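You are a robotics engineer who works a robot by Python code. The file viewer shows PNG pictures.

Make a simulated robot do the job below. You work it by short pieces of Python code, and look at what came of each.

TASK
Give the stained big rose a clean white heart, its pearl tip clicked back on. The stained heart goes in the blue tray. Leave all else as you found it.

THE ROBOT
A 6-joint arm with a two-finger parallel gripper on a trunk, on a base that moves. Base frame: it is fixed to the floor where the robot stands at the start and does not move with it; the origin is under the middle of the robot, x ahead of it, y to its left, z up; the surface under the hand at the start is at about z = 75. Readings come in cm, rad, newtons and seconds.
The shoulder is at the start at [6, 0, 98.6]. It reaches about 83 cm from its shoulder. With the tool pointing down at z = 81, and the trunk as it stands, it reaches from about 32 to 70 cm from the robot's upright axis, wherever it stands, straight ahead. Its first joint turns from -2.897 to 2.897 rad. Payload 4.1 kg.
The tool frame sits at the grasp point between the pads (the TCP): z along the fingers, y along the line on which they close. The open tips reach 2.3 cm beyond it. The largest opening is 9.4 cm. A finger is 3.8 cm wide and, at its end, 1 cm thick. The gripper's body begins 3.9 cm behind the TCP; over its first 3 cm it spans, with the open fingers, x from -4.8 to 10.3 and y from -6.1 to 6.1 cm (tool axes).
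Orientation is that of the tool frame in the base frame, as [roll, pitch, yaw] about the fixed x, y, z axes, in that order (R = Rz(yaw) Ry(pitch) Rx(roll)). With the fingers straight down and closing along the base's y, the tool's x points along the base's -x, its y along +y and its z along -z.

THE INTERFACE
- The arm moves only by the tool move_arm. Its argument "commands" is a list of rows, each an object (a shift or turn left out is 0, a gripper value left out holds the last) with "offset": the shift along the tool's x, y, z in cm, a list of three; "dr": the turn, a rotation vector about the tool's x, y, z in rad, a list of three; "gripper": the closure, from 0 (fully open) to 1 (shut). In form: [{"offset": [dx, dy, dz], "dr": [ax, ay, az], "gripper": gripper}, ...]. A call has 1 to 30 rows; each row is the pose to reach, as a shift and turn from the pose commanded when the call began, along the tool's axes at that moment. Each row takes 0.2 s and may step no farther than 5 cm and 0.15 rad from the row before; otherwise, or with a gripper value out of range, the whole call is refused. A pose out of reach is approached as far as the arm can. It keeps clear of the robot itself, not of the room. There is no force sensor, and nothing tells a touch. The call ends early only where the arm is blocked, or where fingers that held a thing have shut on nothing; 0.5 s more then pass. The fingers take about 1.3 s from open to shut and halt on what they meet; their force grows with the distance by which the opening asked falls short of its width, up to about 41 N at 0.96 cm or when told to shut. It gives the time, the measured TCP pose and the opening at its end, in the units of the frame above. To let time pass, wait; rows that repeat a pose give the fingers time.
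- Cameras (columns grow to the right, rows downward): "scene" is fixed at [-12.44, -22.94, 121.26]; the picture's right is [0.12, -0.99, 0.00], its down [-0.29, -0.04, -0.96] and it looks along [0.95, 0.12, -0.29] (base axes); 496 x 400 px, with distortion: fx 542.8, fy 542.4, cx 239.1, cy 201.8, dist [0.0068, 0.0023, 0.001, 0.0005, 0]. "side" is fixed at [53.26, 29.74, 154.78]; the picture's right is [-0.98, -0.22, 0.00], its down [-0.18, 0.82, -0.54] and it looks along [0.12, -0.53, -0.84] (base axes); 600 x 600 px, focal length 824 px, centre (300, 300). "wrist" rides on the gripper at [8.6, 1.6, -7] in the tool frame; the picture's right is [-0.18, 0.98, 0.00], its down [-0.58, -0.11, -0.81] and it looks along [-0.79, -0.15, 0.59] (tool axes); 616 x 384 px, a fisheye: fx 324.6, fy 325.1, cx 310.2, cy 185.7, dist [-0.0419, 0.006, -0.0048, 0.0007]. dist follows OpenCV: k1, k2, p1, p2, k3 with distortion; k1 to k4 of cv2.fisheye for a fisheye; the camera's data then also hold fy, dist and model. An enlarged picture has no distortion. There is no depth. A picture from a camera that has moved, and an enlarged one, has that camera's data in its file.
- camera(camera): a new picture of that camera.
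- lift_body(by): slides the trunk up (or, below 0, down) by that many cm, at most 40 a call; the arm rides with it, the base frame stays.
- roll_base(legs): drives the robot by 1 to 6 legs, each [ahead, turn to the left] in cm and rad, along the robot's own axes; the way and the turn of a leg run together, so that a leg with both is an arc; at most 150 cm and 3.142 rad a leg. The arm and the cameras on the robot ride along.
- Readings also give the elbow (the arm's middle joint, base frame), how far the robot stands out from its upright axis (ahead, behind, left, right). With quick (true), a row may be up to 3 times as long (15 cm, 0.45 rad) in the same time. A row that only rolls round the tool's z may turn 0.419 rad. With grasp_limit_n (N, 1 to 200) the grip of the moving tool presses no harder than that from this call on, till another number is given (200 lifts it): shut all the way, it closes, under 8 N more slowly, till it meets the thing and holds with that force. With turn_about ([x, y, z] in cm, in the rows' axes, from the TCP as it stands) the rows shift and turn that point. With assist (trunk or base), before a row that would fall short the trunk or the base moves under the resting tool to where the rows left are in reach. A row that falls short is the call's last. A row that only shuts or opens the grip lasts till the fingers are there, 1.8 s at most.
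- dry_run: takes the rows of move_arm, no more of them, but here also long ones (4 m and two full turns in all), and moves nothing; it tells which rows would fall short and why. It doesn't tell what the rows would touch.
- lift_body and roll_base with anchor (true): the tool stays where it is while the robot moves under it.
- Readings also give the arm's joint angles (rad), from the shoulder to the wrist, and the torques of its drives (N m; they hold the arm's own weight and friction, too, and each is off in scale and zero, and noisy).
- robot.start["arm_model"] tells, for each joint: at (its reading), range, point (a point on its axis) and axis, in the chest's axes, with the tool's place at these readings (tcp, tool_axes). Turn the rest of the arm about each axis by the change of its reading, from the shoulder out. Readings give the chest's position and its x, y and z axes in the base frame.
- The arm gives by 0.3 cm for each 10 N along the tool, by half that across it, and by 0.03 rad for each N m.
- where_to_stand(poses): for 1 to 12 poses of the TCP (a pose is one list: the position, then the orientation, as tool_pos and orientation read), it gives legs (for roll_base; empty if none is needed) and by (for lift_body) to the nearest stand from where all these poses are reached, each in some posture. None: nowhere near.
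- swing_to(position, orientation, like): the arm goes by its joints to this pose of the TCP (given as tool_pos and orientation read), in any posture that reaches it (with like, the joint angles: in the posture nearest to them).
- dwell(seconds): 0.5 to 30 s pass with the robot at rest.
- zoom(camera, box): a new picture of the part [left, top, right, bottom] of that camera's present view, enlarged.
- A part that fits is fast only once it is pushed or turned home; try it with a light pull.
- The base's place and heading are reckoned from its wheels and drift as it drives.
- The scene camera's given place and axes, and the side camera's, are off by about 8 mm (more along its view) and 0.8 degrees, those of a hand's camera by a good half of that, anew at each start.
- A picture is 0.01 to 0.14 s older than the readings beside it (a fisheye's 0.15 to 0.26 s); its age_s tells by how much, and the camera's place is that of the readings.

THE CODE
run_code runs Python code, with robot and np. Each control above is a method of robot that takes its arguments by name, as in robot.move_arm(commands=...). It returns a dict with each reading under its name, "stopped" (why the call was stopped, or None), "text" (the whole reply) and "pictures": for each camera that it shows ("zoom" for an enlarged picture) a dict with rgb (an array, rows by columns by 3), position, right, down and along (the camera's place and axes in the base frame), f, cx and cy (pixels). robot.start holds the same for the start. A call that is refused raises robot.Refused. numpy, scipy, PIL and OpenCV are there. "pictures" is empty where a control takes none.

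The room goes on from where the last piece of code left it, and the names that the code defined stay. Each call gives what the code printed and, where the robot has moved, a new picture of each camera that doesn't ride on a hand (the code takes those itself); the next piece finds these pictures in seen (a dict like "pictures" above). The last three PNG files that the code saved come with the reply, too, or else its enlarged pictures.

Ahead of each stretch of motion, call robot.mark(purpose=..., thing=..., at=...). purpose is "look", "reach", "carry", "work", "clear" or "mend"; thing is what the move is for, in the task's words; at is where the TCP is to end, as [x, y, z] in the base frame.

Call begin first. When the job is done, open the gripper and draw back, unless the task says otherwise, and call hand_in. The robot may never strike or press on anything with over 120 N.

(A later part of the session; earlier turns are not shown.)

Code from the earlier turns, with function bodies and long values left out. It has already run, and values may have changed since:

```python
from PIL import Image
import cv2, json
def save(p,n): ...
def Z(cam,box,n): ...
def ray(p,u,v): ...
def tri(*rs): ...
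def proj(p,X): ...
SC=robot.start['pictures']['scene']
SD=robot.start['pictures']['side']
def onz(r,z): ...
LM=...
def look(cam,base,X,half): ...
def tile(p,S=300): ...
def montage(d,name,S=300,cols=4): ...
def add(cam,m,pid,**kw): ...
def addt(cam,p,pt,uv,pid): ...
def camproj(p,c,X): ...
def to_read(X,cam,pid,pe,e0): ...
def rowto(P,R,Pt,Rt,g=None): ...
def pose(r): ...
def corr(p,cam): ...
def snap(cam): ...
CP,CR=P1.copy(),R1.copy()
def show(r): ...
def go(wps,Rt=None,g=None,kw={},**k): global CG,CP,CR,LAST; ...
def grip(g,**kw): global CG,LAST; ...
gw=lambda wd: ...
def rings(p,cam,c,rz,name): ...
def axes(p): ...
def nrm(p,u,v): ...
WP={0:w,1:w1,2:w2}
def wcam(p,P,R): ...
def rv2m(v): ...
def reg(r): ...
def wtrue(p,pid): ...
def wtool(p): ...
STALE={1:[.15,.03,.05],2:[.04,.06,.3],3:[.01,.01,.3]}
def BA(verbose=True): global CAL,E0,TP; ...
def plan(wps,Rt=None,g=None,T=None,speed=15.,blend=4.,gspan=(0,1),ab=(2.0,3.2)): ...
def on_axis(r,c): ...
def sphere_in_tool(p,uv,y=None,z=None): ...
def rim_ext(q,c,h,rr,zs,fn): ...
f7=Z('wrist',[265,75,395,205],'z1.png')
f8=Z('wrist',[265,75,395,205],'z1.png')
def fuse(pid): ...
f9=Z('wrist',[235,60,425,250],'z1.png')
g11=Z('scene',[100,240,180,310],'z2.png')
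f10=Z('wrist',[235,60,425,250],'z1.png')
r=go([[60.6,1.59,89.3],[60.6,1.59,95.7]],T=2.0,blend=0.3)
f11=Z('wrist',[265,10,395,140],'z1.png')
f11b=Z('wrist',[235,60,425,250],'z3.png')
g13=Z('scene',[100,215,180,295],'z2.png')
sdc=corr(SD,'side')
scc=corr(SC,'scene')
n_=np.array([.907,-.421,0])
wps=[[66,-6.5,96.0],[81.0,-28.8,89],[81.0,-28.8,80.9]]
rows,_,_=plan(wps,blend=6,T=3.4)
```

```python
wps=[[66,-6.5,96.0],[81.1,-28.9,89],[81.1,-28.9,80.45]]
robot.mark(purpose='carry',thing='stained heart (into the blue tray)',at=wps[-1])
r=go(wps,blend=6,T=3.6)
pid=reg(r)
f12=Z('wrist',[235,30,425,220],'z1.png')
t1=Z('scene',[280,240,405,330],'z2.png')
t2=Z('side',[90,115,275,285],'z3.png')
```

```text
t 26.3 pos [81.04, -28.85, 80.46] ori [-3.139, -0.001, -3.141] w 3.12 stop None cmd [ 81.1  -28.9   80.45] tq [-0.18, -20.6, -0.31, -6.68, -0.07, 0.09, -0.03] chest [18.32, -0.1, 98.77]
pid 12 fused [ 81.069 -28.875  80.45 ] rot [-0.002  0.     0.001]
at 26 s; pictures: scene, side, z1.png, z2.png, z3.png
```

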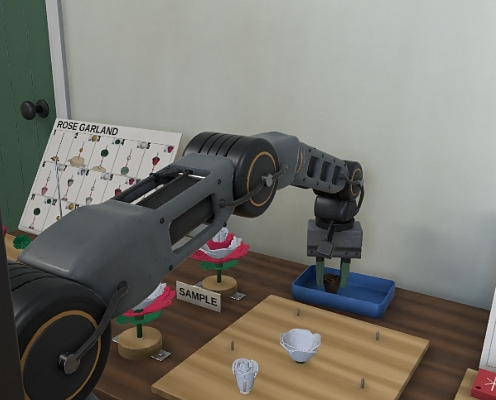

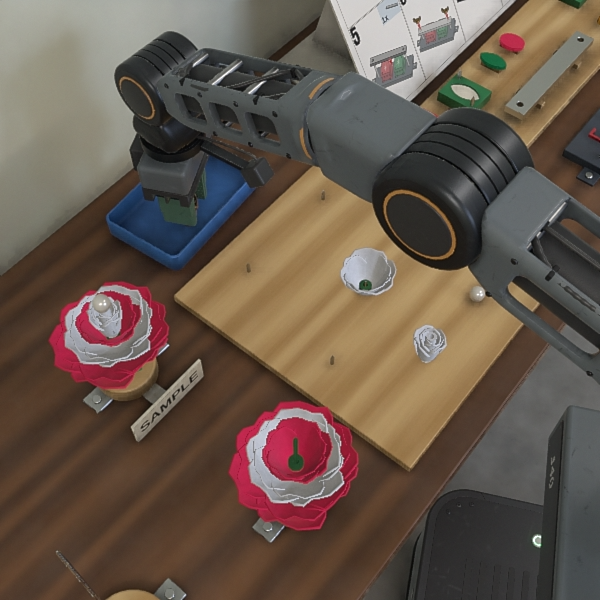

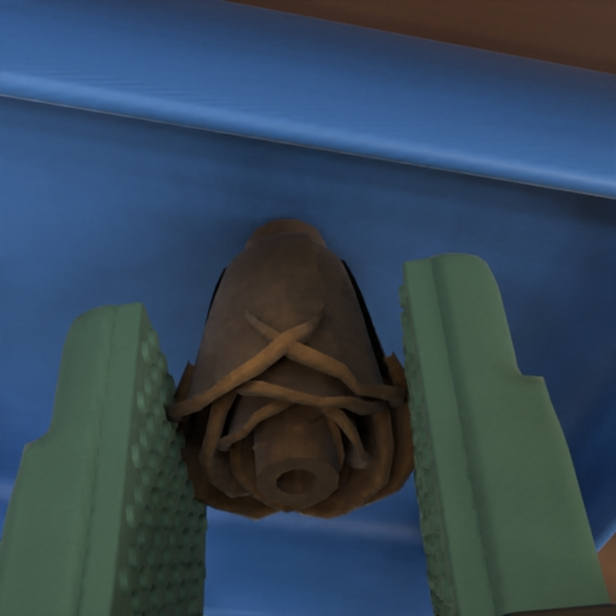

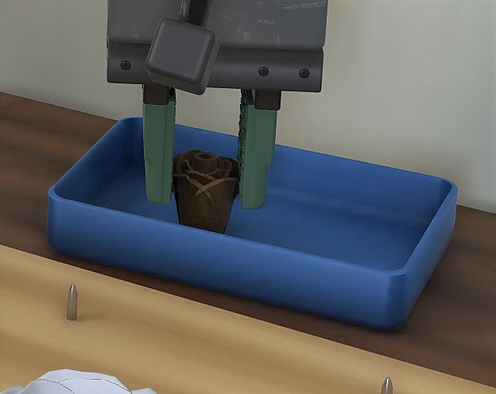

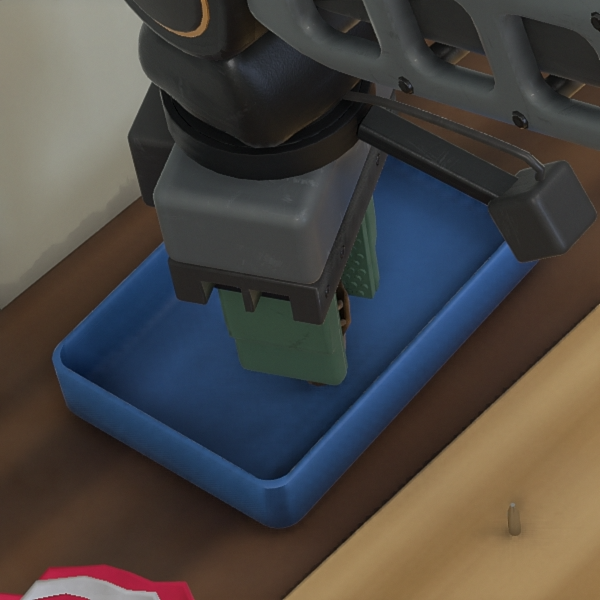

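```python
robot.mark(purpose='clear',thing='stained heart',at=[81.1,-28.9,86.0])
r=grip(gw(5.2))
f13=Z('wrist',[235,30,425,220],'z3.png')
wh=LM['wh']
robot.mark(purpose='reach',thing='clean white heart',at=[float(wh[0]),float(wh[1]),81.25])
r=go([[81.1,-28.9,89.5],[wh[0],wh[1]-0.02,90.5],[wh[0],wh[1]-0.02,81.25]],blend=4.5,T=3.6,ab=(2.2,3.6))
pid=reg(r)
f14=Z('wrist',[235,60,425,250],'z1.png')
g14=Z('scene',[205,330,285,400],'z2.png')
print(proj(wtrue(f14,pid),wh))
```

```text
t 27.1 pos [81.11, -28.71, 80.71] ori [-3.139, -0.001, -3.141] w 5.22 stop None cmd [ 81.1  -28.9   80.45] tq [-0.19, -21.15, -0.29, -6.66, -0.06, 0.0, -0.03] chest [18.33, -0.1, 98.76]
Traceback (most recent call last):
  File "code31", line 7, in <module>
    r=go([[81.1,-28.9,89.5],[wh[0],wh[1]-0.02,90.5],[wh[0],wh[1]-0.02,81.25]],blend=4.5,T=3.6,ab=(2.2,3.6))
  File "code13", line 57, in go
    rows,Pt,Rt=plan(wps,Rt,g,**k); LAST=robot.move_arm(commands=rows,**kw); CP,CR=Pt.copy(),Rt
                                        ~~~~~~~~~~~~~~^^^^^^^^^^^^^^^^^^^^
Refused: row 5 steps farther than a row can; nothing moved
at 27 s; pictures: scene, side, z3.png
```

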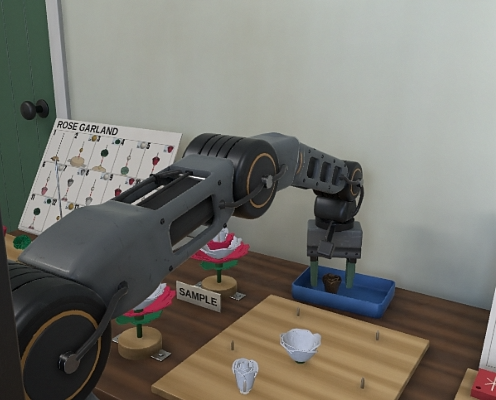

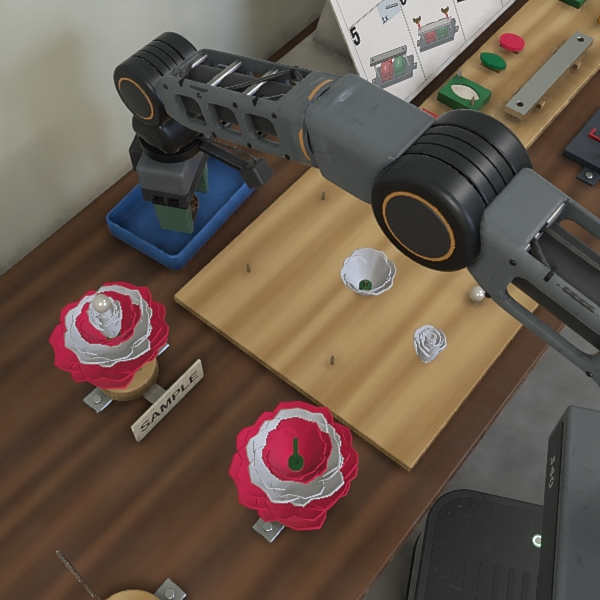

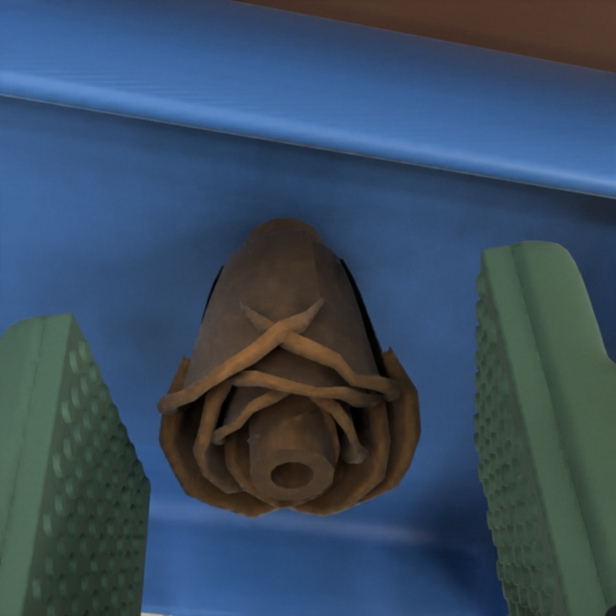

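```python
r=go([[81.1,-28.9,88.5],[wh[0],wh[1]-0.02,90.5],[wh[0],wh[1]-0.02,81.25]],blend=4.5,T=4.2,ab=(2.2,3.4))
pid=reg(r)
f14=Z('wrist',[235,60,425,250],'z1.png')
g14=Z('scene',[205,330,285,400],'z2.png')
print(proj(wtrue(f14,pid),wh))
s4=Z('side',[265,425,325,485],'z3.png')
```

```text
t 31.4 pos [50.17, -16.04, 81.32] ori [-3.139, -0.001, -3.141] w 5.22 stop None cmd [ 50.15  -16.093  81.25 ] tq [-0.31, -8.13, -0.35, -3.64, -0.08, 0.01, -0.03] chest [18.32, -0.1, 98.76]
pid 13 fused [ 50.157 -16.083  81.249] rot [-0.002  0.001  0.001]
[299.737 376.96 ]
at 31 s; pictures: scene, side, z1.png, z2.png, z3.png
```

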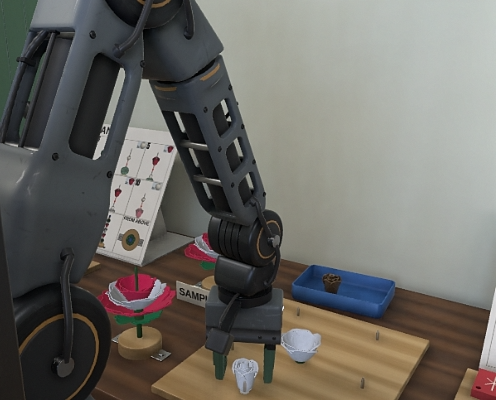

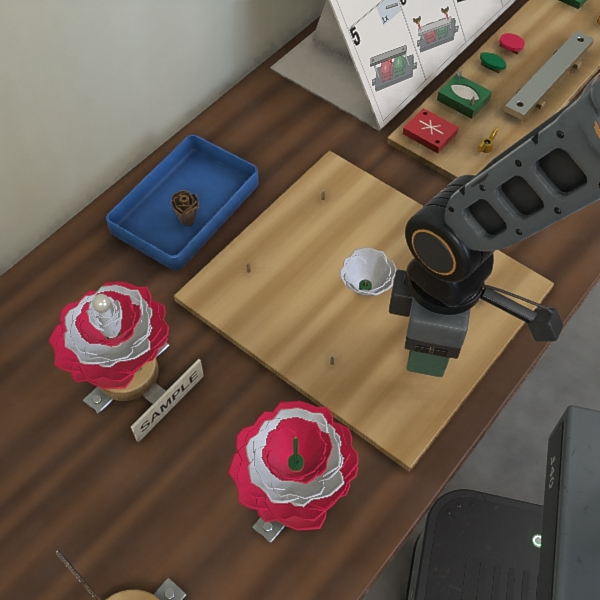

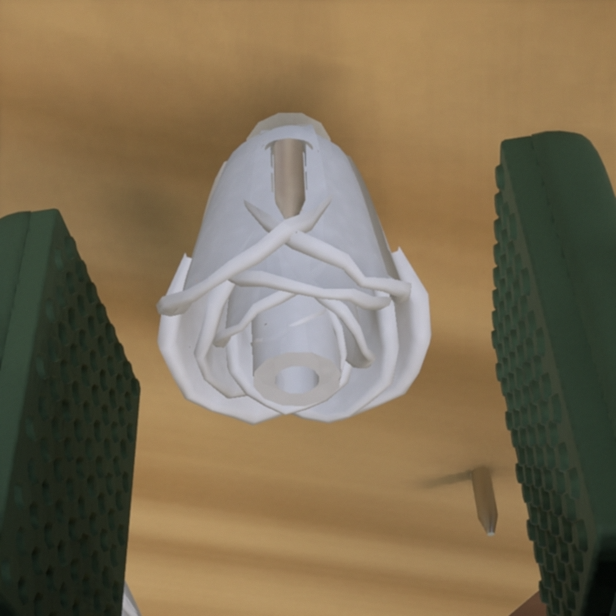

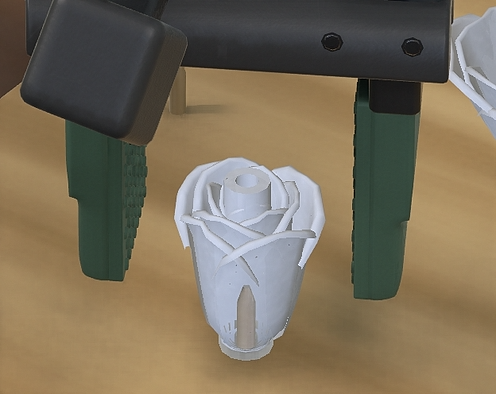

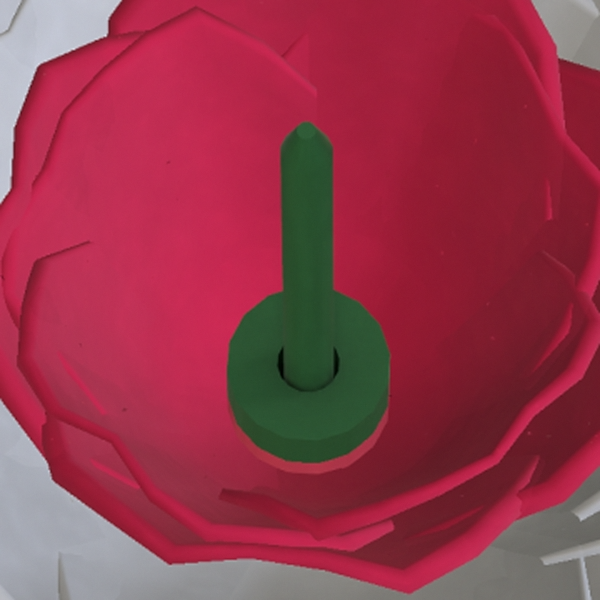

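```python
add('wrist',f14,13,wh=(297,379.3),p1=(490.5,532.5)); STALE[13]=[.01,.01,.04]
addt('scene',g14,[1.9,-2.6,2.3],(353,299),13); addt('scene',g14,[1.9,2.6,2.3],(125,282),13)
add('side',s4,13,tip=(306,131),seat=(308.5,363)); add('wrist',f11,11,seat=(263,140.5))
r=grip(1.0,grasp_limit_n=14)
pid=reg(r)
f15=Z('wrist',[235,60,425,250],'z1.png')
g15=Z('scene',[205,330,285,400],'z2.png')
BA()
```

```text
t 33.6 pos [50.15, -16.02, 81.3] ori [-3.139, -0.001, -3.141] w 3.12 stop None cmd [ 50.15  -16.093  81.25 ] tq [-0.26, -8.33, -0.34, -3.62, -0.07, 0.08, -0.02] chest [18.32, -0.1, 98.76]
pid 14 fused [ 50.149 -16.076  81.24 ] rot [-0.002  0.001  0.001]
hub [60.623  1.619 88.024] [0.04  0.024 0.036]
p1 [ 60.028 -13.15   77.689] [0.035 0.023 0.033]
p2 [ 71.944 -22.973  77.673] [0.048 0.037 0.04 ]
p3 [ 65.701 -35.523  77.681] [0.052 0.042 0.042]
p4 [ 52.917 -31.948  77.671] [0.044 0.033 0.037]
pearl [60.602  1.611 88.966] [0.037 0.023 0.032]
ps [ 45.747 -25.029  76.684] [0.043 0.03  0.047]
psb [ 45.734 -25.037  76.084] [0.044 0.032 0.05 ]
seat [60.647  1.572 83.471] [0.044 0.031 0.077]
spearl [81.714 -7.75  88.967] [0.061 0.043 0.044]
tip [60.61   1.614 88.85 ] [0.039 0.023 0.034]
wh [ 50.144 -16.076  80.592] [0.033 0.023 0.031]
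[[-0.388 -0.343  0.15   0.004 -0.004  0.   ]
 [-0.421 -0.89  -0.137 -0.     0.007 -0.001]
 [-0.626 -0.635 -0.261 -0.003 -0.012  0.002]] e0 [-0.055  0.068 -0.    -0.    -0.    -0.002] fg [-0.038  0.073] cost 43.68688193131421
('side', 1, 'finger', array([0.052, 0.026]))
('side', 1, 'finger', array([-0.093,  0.008]))
('scene', 2, 'finger', array([0.045, 0.014]))
('scene', 9, 'finger', array([-0.006, -0.04 ]))
0 [-0.001  0.001 -0.   ] [-1.129 -0.377 -0.056] stale [ 0.    -0.001  0.001] true [ 30.726 -29.964 104.853] -cmd 
1 [-0.013 -0.049 -0.02 ] [-0.021  1.255 -1.363] stale [ 0.039 -0.006 -0.025] true [ 49.    -30.305 104.82 ] -cmd 
2 [-0.009  0.011  0.075] [-0.889  0.736  0.057] stale [-0.011 -0.023  0.39 ] true [60.355  1.516 94.09 ] -cmd [-0.004  0.029  0.09 ]
3 [ 0.003 -0.018  0.004] [-0.007 -0.007  0.06 ] stale [ 0.    -0.     0.176] true [60.497  1.568 90.6  ] -cmd [ 0.017 -0.042 -0.   ]
4 [ 0.012 -0.02  -0.019] [-0.933 -0.469  0.766] stale [-0.    -0.    -0.002] true [60.513  1.592 90.591] -cmd [ 0.033 -0.018 -0.009]
5 [ 0.008 -0.036 -0.111] [ 0.491 -0.689  1.234] stale [ 0.    -0.001 -0.111] true [60.533  1.586 93.488] -cmd [ 0.013 -0.014 -0.112]
6 [0.038 0.    0.041] [ 0.057  0.13  -0.262] stale [0.006 0.    0.041] true [ 45.753 -25.022  80.451] -cmd [0.06  0.004 0.051]
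7 [0.    0.008 0.024] [ 0.635  0.021 -0.167] stale [0.    0.    0.001] true [ 45.584 -24.996  78.551] -cmd [-0.03   0.04   0.071]
9 [-0.003  0.014  0.007] [ 0.341 -0.005 -0.126] stale [ 0.002 -0.001  0.088] true [60.54   1.693 88.712] -cmd [-0.06   0.053  0.032]
10 [-0.    -0.01   0.001] [ 0.001 -0.    -0.001] stale [-0. -0.  0.] true [60.535  1.626 88.708] -cmd [-0.065 -0.014  0.028]
11 [-0.018  0.085 -0.013] [ 0.527  0.208 -0.   ] stale [-0.001  0.003 -0.054] true [60.595  1.704 95.655] -cmd [-0.005  0.114 -0.045]
13 [-0.021  0.027 -0.013] [ 0.352 -1.346 -0.067] stale [-0.     0.003  0.016] true [ 50.136 -16.057  81.236] -cmd [-0.014  0.037 -0.014]
at 34 s; pictures: scene, side, z1.png, z2.png
```

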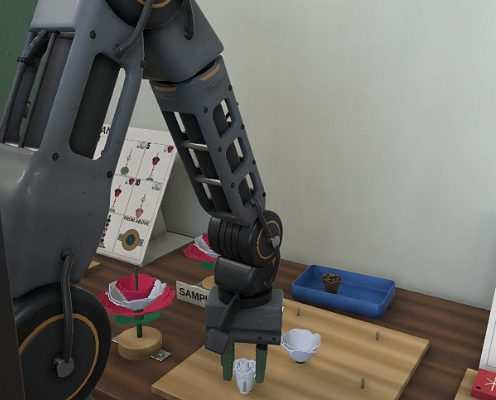

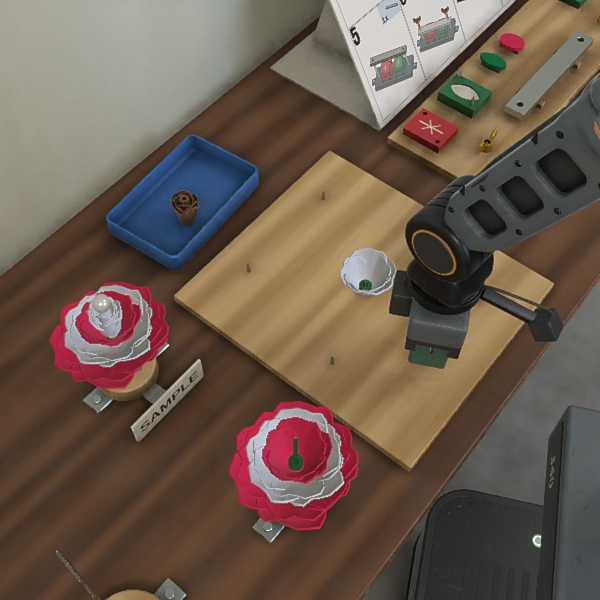

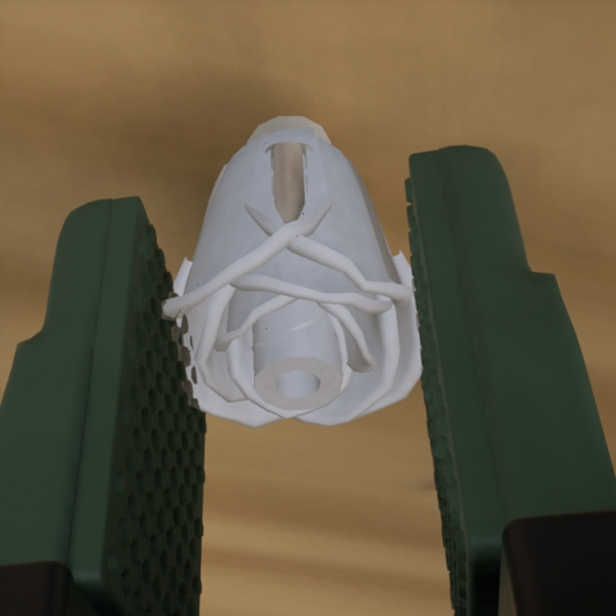

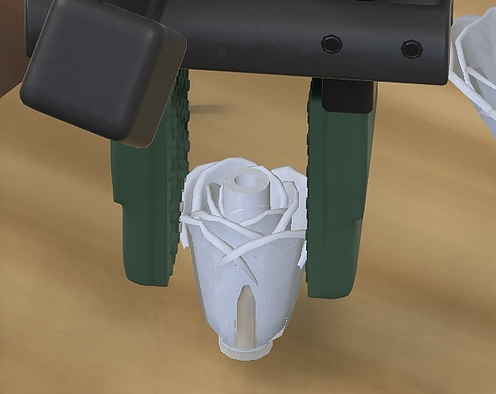

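```python
robot.mark(purpose='carry',thing='clean white heart (onto the big rose stem)',at=[60.6,1.58,88.65])
r=go([[CP[0],CP[1],96.5],[60.62,1.57,99],[60.62,1.57,95.3]],blend=9,T=3.4,ab=(2.5,3.8))
pid=reg(r)
f16=Z('wrist',[265,10,395,140],'z1.png')
f16b=Z('wrist',[235,60,425,250],'z3.png')
g16=Z('scene',[103,220,168,285],'z2.png')
print(proj(wtrue(f16,pid),LM['tip']))
```

```text
t 37.4 pos [60.58, 1.58, 95.27] ori [-3.139, -0.001, -3.141] w 3.12 stop None cmd [60.62  1.57 95.3 ] tq [-0.45, -7.89, -0.34, -6.39, -0.06, 0.06, -0.01] chest [18.33, -0.1, 98.76]
pid 15 fused [60.606  1.59  95.303] rot [-0.002  0.001  0.002]
[282.642 370.789]
at 37 s; pictures: scene, side, z1.png, z3.png, z2.png
```

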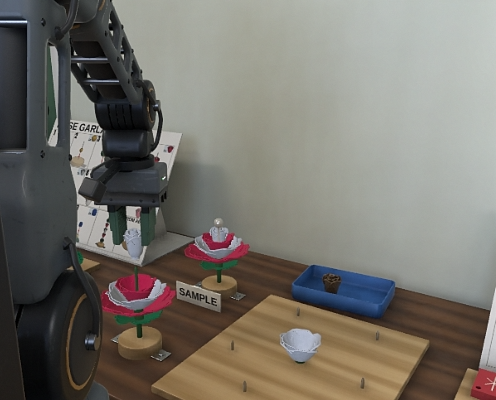

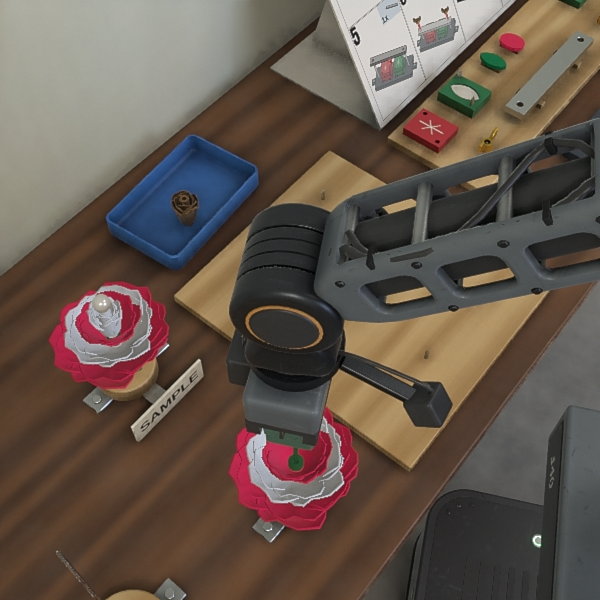

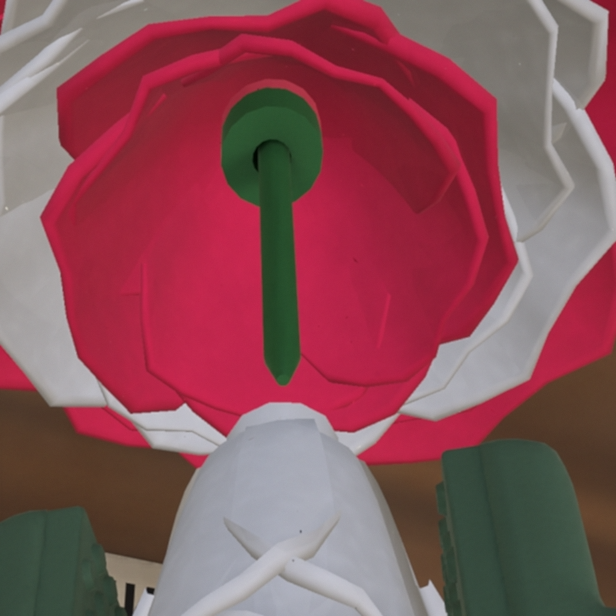

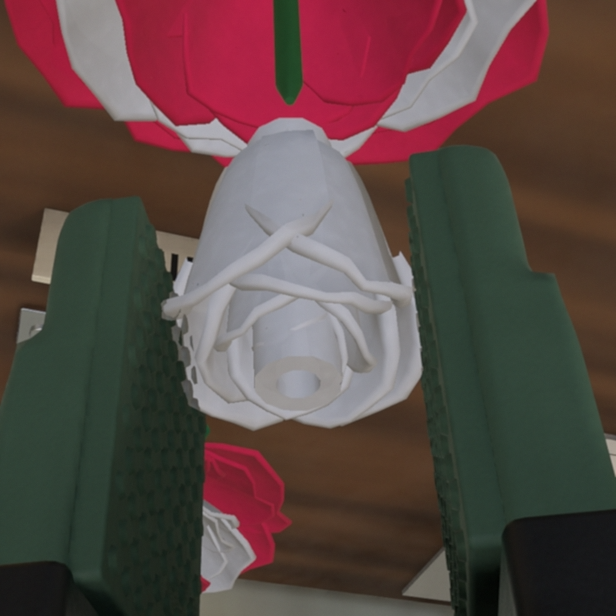

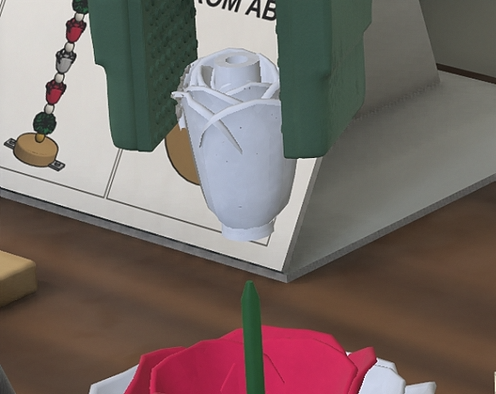

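```python
add('wrist',f16,15,tip=(283.5,379),seat=(272,158.5)); STALE[15]=[.01,.01,.03]
add('scene',g16,15,tip=(249,282))
addt('scene',g16,[1.9,-1.56,2.3],(283,159),15); addt('scene',g16,[1.9,1.56,2.3],(154,152),15)
BA(False)
print(TP[15][0])
top=tri(ray(corr(g16,'scene'),239,60),ray(wtrue(f16b,15),298,384)); bot=tri(ray(corr(g16,'scene'),248,231),ray(wtrue(f16,15),283,448))
print(top,bot,LM['tip'])
print('old',tri(ray(corr(g13,'scene'),214,65),ray(wtrue(f11b,11),300,382)),tri(ray(corr(g13,'scene'),223,205),ray(wtrue(f11,11),280,438)))
```

```text
hub [60.638  1.619 88.021] [0.039 0.023 0.035]
p1 [ 60.035 -13.151  77.686] [0.034 0.023 0.033]
p2 [ 71.95  -22.977  77.67 ] [0.048 0.036 0.039]
p3 [ 65.704 -35.525  77.678] [0.051 0.042 0.041]
p4 [ 52.92  -31.948  77.67 ] [0.043 0.033 0.037]
pearl [60.614  1.61  88.962] [0.035 0.022 0.03 ]
ps [ 45.751 -25.028  76.682] [0.043 0.03  0.047]
psb [ 45.739 -25.036  76.082] [0.044 0.032 0.05 ]
seat [60.662  1.577 83.507] [0.042 0.026 0.067]
spearl [81.722 -7.755 88.964] [0.06  0.042 0.043]
tip [60.622  1.616 88.857] [0.036 0.021 0.03 ]
wh [ 50.15  -16.076  80.59 ] [0.033 0.023 0.031]
[[-0.417 -0.345  0.157  0.004 -0.003  0.001]
 [-0.434 -0.891 -0.132 -0.     0.007 -0.001]
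 [-0.624 -0.634 -0.257 -0.002 -0.012  0.003]] e0 [-0.05   0.074 -0.    -0.    -0.    -0.002] fg [-0.039  0.07 ] cost 48.79354188821479
[60.538  1.588 95.292]
(array([60.555,  1.559, 94.734]), [np.float64(0.024253371503175542), np.float64(0.024253371503184264)]) (array([60.56 ,  1.573, 90.257]), [np.float64(0.011531863400489574), np.float64(0.01153186340050212)]) [60.622  1.616 88.857]
old (array([60.728,  1.71 , 94.957]), [np.float64(0.013825850090010187), np.float64(0.013825850090006612)]) (array([60.621,  1.663, 90.465]), [np.float64(0.006716413480347954), np.float64(0.00671641348033499)])
at 37 s; pictures: none, as the robot has not moved
```

```python
r=go([[60.675,1.605,94.6],[60.67,1.60,88.63]],T=2.6,blend=0.3,ab=(2.6,3.0))
pid=reg(r)
f17=Z('wrist',[235,60,425,250],'z1.png')
g17=Z('scene',[100,240,180,310],'z2.png')
```

```text
t 40.2 pos [60.51, 1.6, 88.77] ori [-3.139, -0.003, -3.141] w 3.12 stop None cmd [60.67  1.6  88.63] tq [-0.3, -8.22, -0.38, -4.33, -0.12, 0.02, -0.01] chest [18.31, -0.1, 98.77]
pid 16 fused [60.618  1.614 88.687] rot [-0.002  0.002  0.001]
at 40 s; pictures: scene, side, z1.png, z2.png
```

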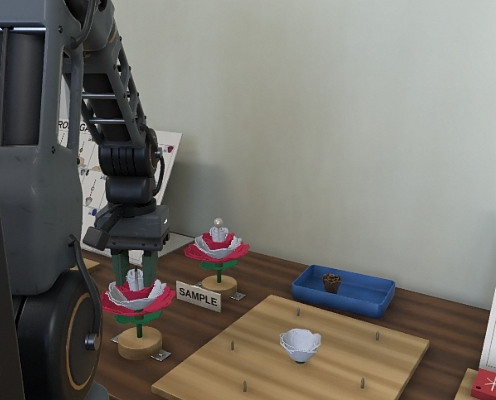

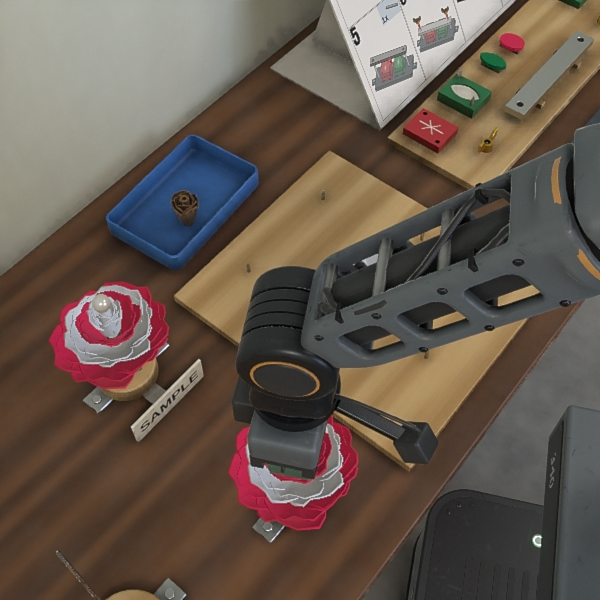

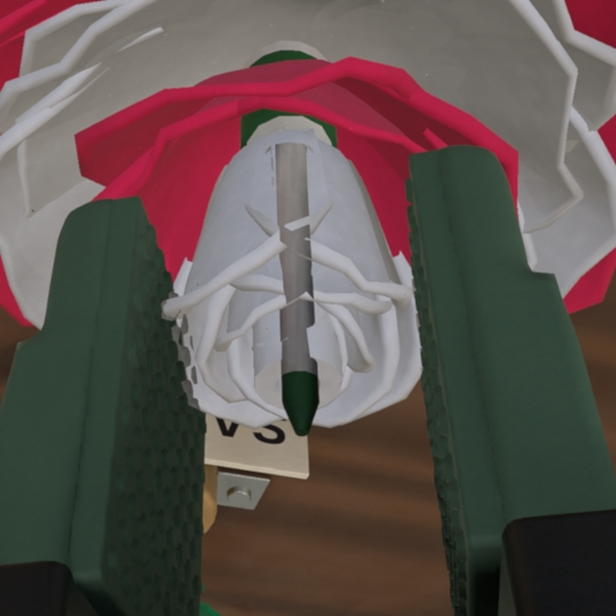

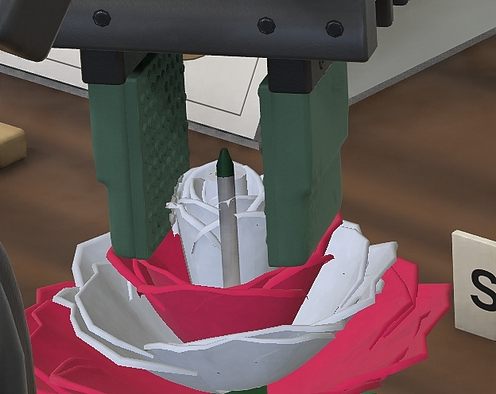

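```python
robot.mark(purpose='clear',thing='clean white heart',at=[60.67,1.6,94.0])
r=grip(gw(4.8))
pid=reg(r)
g18=Z('scene',[100,240,180,310],'z2.png')
robot.mark(purpose='reach',thing='pearl tip',at=[45.69,-25.03,78.52])
r=go([[CP[0],CP[1],97.0],[45.69,-25.03,89],[45.69,-25.03,78.52]],g=gw(3.2),gspan=(0.3,0.6),blend=4.5,T=4.2,ab=(2.2,3.5))
pid=reg(r)
f19=Z('wrist',[265,75,395,205],'z1.png')
m9=montage({'sc':look('scene',corr(SC,'scene'),LM['tip'],14),'sd':look('side',corr(SD,'side'),LM['tip'],20)},'z3.png',S=400,cols=2)
print(proj(corr(m9['sc'],'scene'),LM['hub']),proj(corr(m9['sd'],'side'),LM['hub']))
```

```text
t 41.0 pos [60.5, 1.61, 88.76] ori [-3.139, -0.001, -3.141] w 4.8 stop None cmd [60.67  1.6  88.63] tq [-0.24, -7.22, -0.33, -3.86, -0.12, -0.04, -0.02] chest [18.3, -0.1, 98.77]
pid 17 fused [60.613  1.618 88.684] rot [-0.002 -0.     0.001]
t 45.4 pos [45.6, -25.12, 78.6] ori [-3.137, -0.003, 3.141] w 3.22 stop None cmd [ 45.69 -25.03  78.52] tq [-0.07, -9.48, -0.28, -3.74, -0.09, 0.01, -0.07] chest [18.32, -0.1, 98.76]
pid 18 fused [ 45.633 -25.063  78.548] rot [-0.004  0.002 -0.001]
[214.698 279.892] [605.574 238.875]
at 45 s; pictures: scene, side, z2.png, z1.png, z3.png
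```

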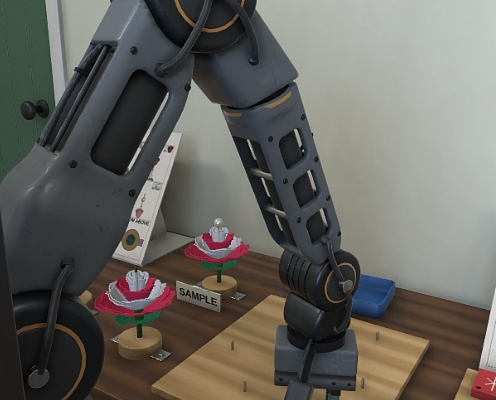

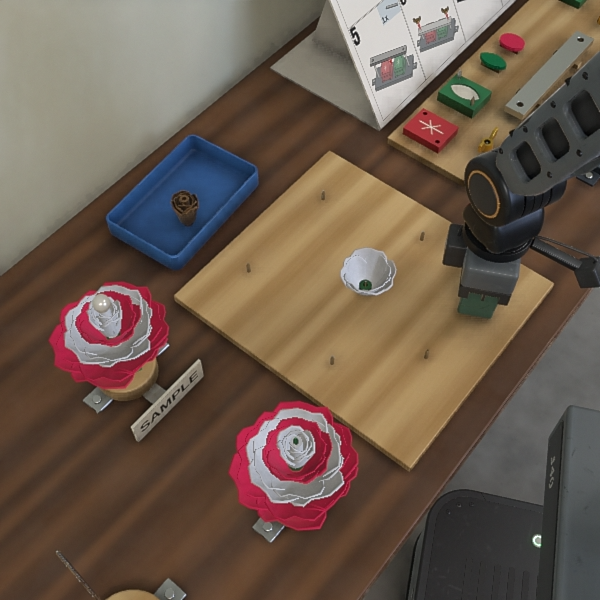

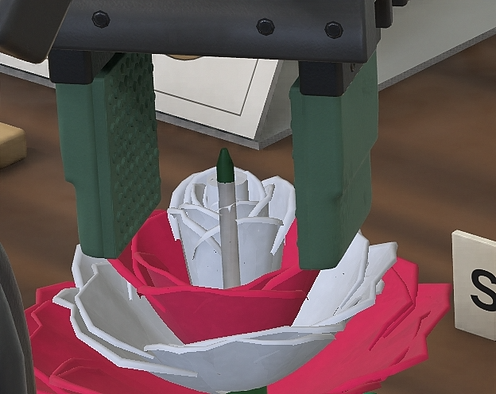

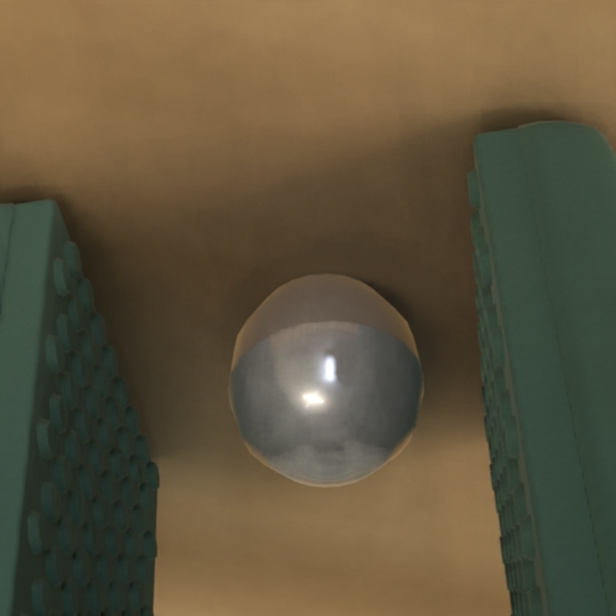

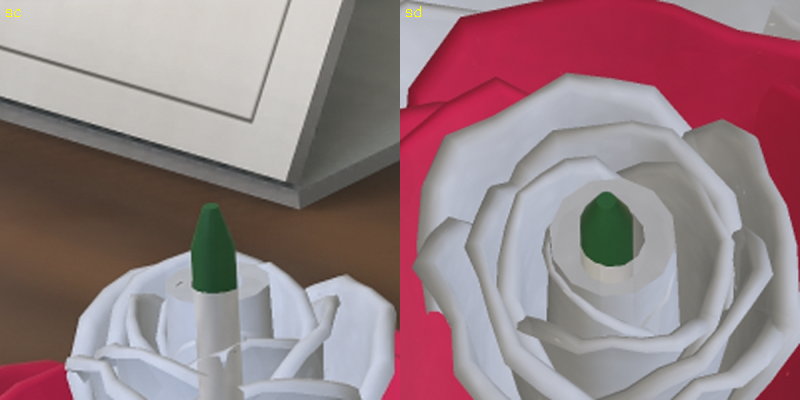

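```python
pc=LM['psb']+[0,0,0.82]
print('side pred',proj(sdc,pc),'wrist pred',proj(wtrue(f19,18),pc), 'f8 pred',proj(wtrue(f8,8),pc))
print(sphere_in_tool(f19,(326,389),z=1.66),sphere_in_tool(f8,(299,401),z=1.64),sphere_in_tool(f7,(299,395),z=1.62))
for p in (f7,f8,f19): print(p['f'],p['cx'],p['cy'])
f19b=Z('wrist',[265,75,395,205],'z1.png')
g19=Z('side',[445,260,515,330],'z2.png')
m10=montage({k:look('wrist',wtrue(WP[18],18),LM[k],20) for k in ('p4','p1')},'z3.png')
print([proj(wtrue(m10[k],18),LM[k]) for k in m10]); print(r['joint angles'])
```

```text
side pred [476.997 293.712] wrist pred [303.525 392.02 ] f8 pred [315.291 406.792]
[-0.122  0.228  1.66 ] [-0.211 -0.022  1.64 ] [-0.11  -0.008  1.62 ]
1439.2 211.4 527.4
1439.2 211.4 527.4
1439.2 211.4 527.4
[array([153.87 , 147.507]), array([442.832, 143.512])]
[0.855, 0.419, 0.0, 2.313, -0.009, 0.41, -0.855]
at 45 s; pictures: z1.png, z2.png, z3.png
```

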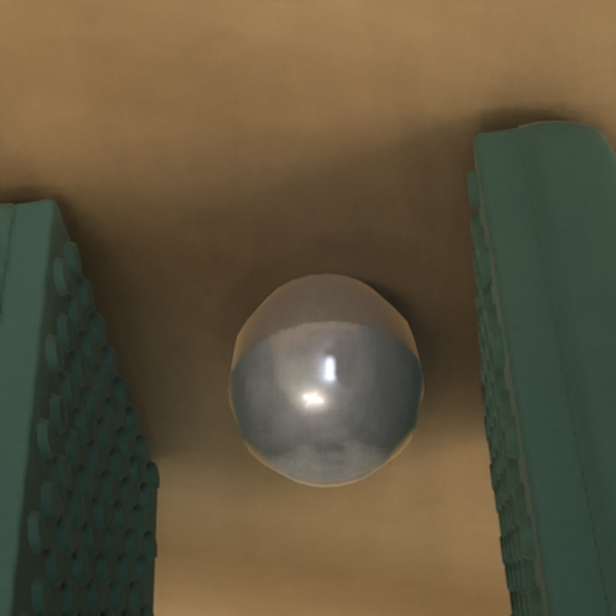

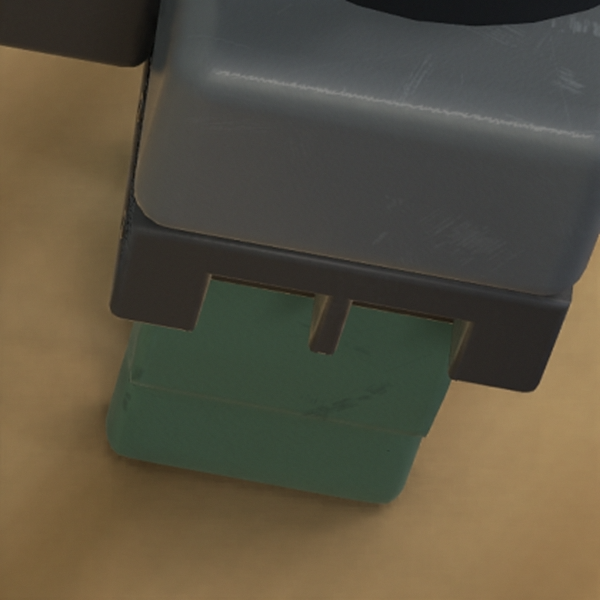

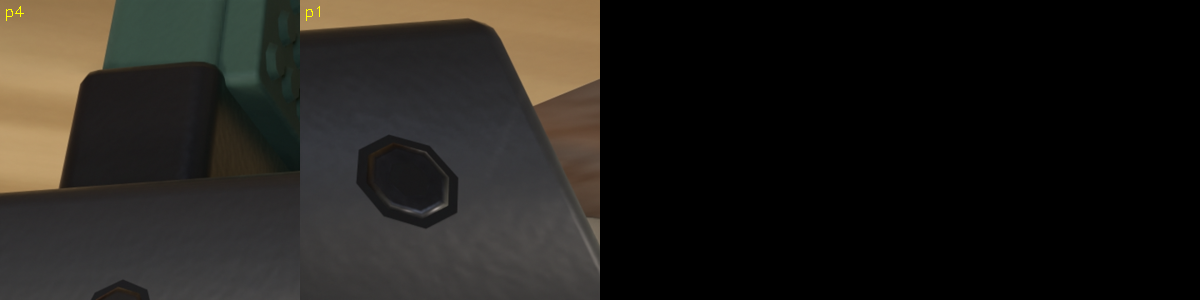

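```python
a,b,c=[WP[i]['rgb'] for i in (7,8,18)]
Image.fromarray(cv2.resize(np.vstack([a[:300],b[:300],c[:300]]),None,fx=1.4,fy=1.4,interpolation=cv2.INTER_CUBIC)).save('z1.png')
def enh(p):
    g=cv2.GaussianBlur(p['rgb'].astype(np.float32).mean(2),(0,0),1.5); g=np.log(g+5); h=g-cv2.GaussianBlur(g,(0,0),10); return h
E=[enh(p) for p in (f7,f8,f19)]
Image.fromarray(np.clip(np.vstack([e[:200] for e in E])*5000+128,0,255).astype(np.uint8)).save('z2.png')
for e in E[1:]:
    t=E[0][30:100,100:380]; m=cv2.matchTemplate(e[0:130,50:430],t,cv2.TM_CCOEFF_NORMED); _,mx,_,loc=cv2.minMaxLoc(m); print(mx,loc[0]-50,loc[1]-30)
```

```text
0.3349481523036957 -6 8
0.33342474699020386 20 -13
at 45 s; pictures: z1.png, z2.png
```

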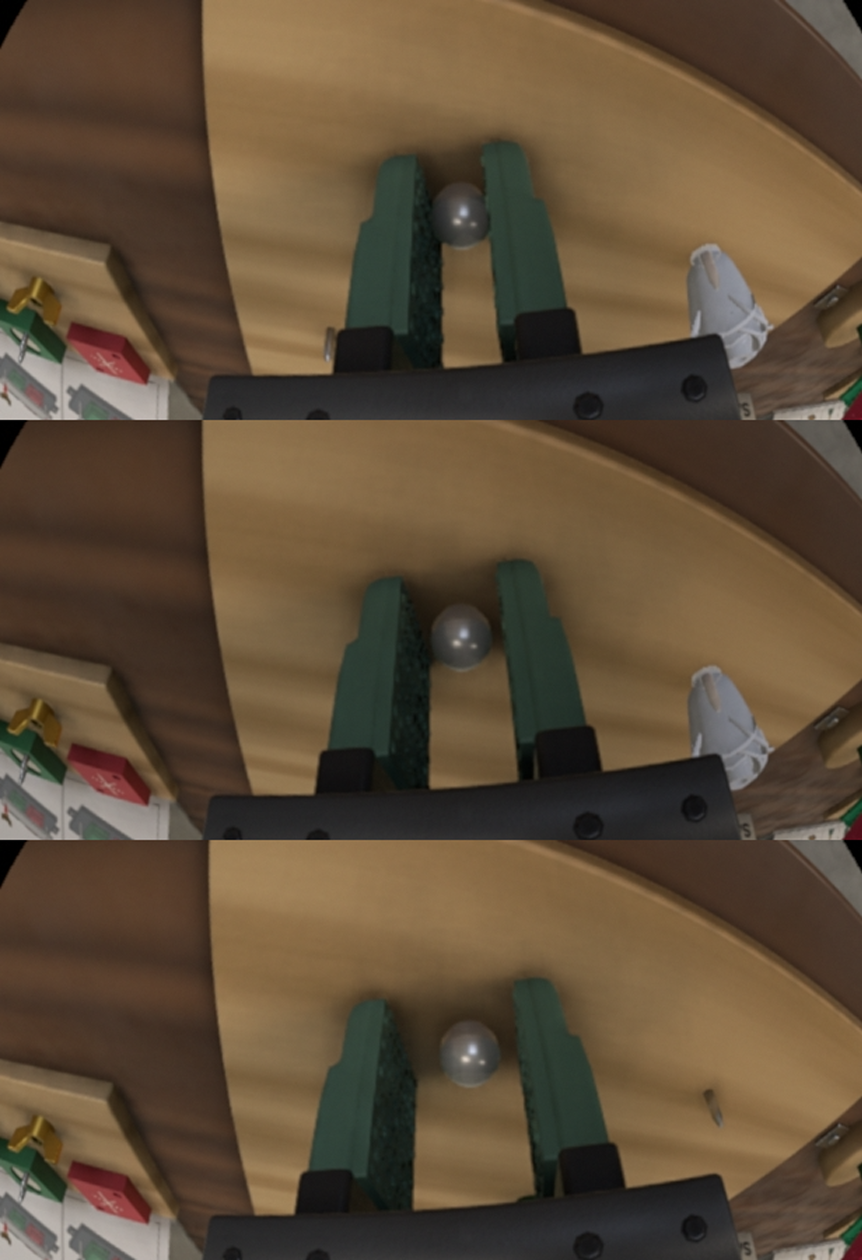

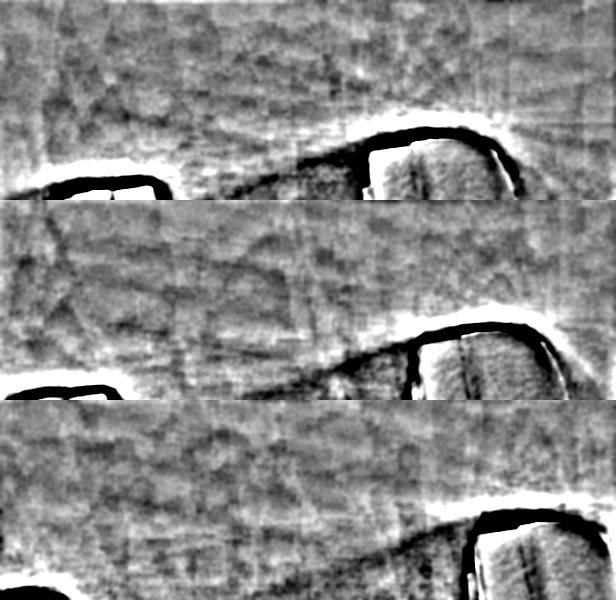

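```python
r=grip(gw(2.4))
pid=reg(r)
f20=Z('wrist',[265,75,395,205],'z1.png')
g20=Z('side',[445,260,515,330],'z2.png')
print(r['joint angles'])
```

```text
t 46.1 pos [45.6, -25.14, 78.59] ori [-3.137, -0.003, 3.141] w 2.62 stop None cmd [ 45.69 -25.03  78.52] tq [-0.19, -9.67, -0.31, -3.51, -0.07, 0.02, -0.04] chest [18.32, -0.1, 98.76]
pid 19 fused [ 45.634 -25.071  78.543] rot [-0.004  0.002 -0.001]
[0.855, 0.419, 0.0, 2.313, -0.009, 0.408, -0.855]
at 46 s; pictures: scene, side, z1.png, z2.png
```

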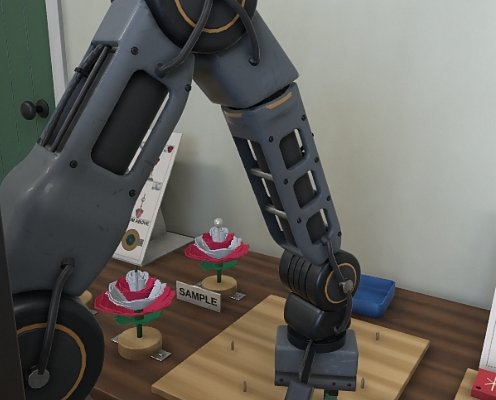

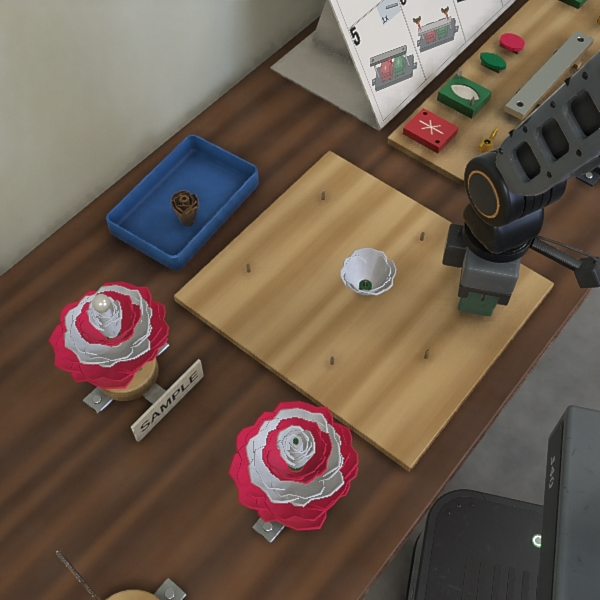

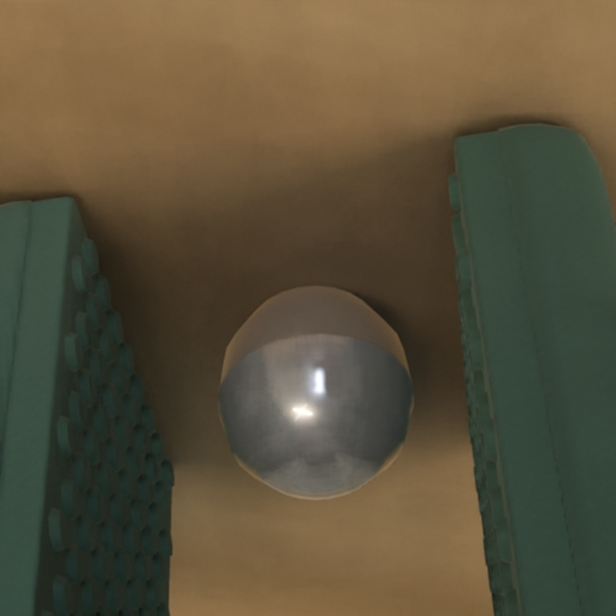

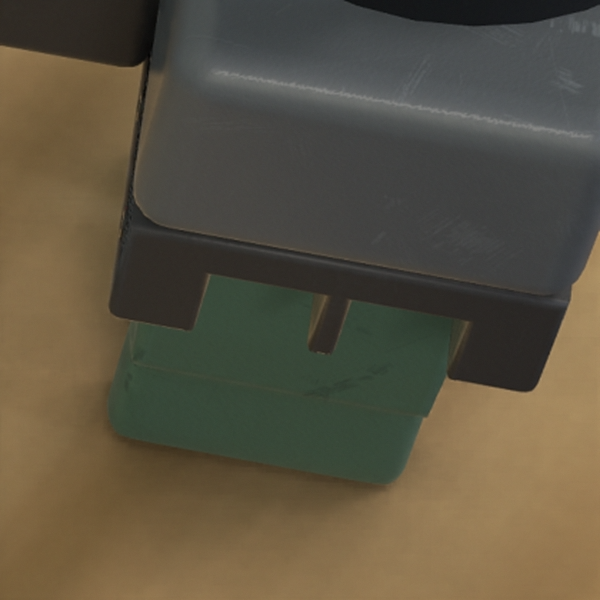

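```python
Pn=CP+[0.0,0.12,0]
r=robot.move_arm(commands=[rowto(CP,CR,Pn,CR),rowto(CP,CR,Pn,CR,1.0)],grasp_limit_n=32); CP=Pn; CG=1.0; show(r)
pid=reg(r)
f21=Z('wrist',[265,75,395,205],'z1.png')
```

```text
t 47.1 pos [45.56, -24.99, 78.6] ori [-3.137, -0.004, 3.141] w 1.58 stop None cmd [ 45.69 -24.91  78.52] tq [0.04, -10.32, -0.29, -3.29, -0.1, 0.03, -0.01] chest [18.31, -0.1, 98.76]
pid 20 fused [ 45.651 -24.942  78.573] rot [-0.004  0.003 -0.001]
at 47 s; pictures: scene, side, z1.png
```

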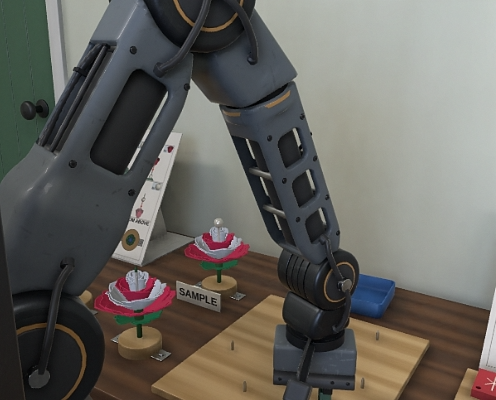

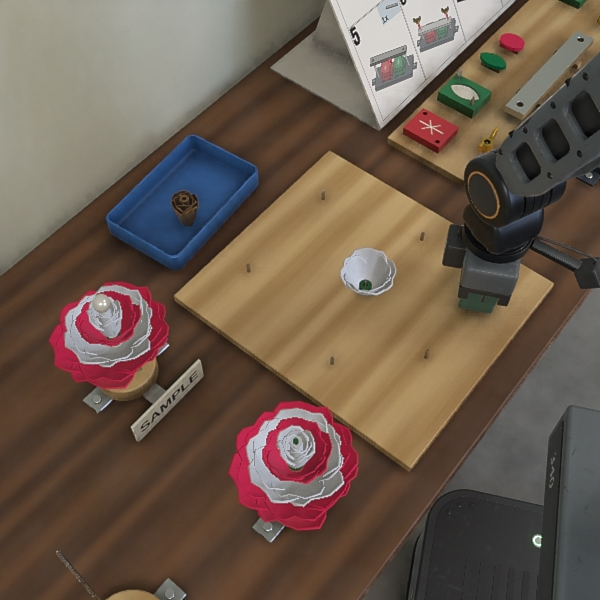

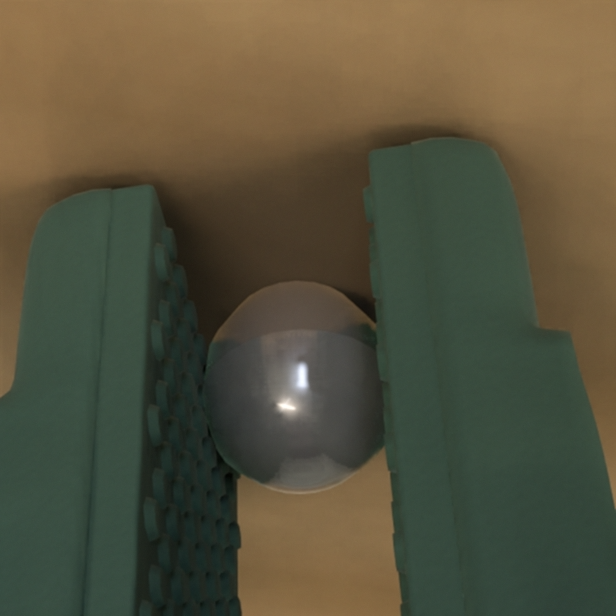

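```python
robot.mark(purpose='carry',thing='pearl tip (back onto the big rose stem)',at=[60.56,1.6,90.6])
r=go([[CP[0],CP[1],90.0],[60.56,1.6,97.5],[60.56,1.6,92.5]],blend=6,T=3.8,ab=(2.3,3.8))
pid=reg(r)
f22=Z('wrist',[265,75,395,205],'z1.png')
g22=Z('scene',[110,235,160,285],'z2.png')
print(proj(wtrue(f22,pid),LM['tip']))
```

```text
t 51.1 pos [60.62, 1.64, 92.62] ori [-3.137, -0.004, 3.141] w 1.58 stop None cmd [60.56  1.6  92.5 ] tq [-0.26, -8.37, -0.39, -6.15, -0.05, 0.13, -0.03] chest [18.33, -0.1, 98.76]
pid 21 fused [60.567  1.598 92.524] rot [-0.003  0.003 -0.001]
[295.802 229.193]
at 51 s; pictures: scene, side, z1.png, z2.png
```

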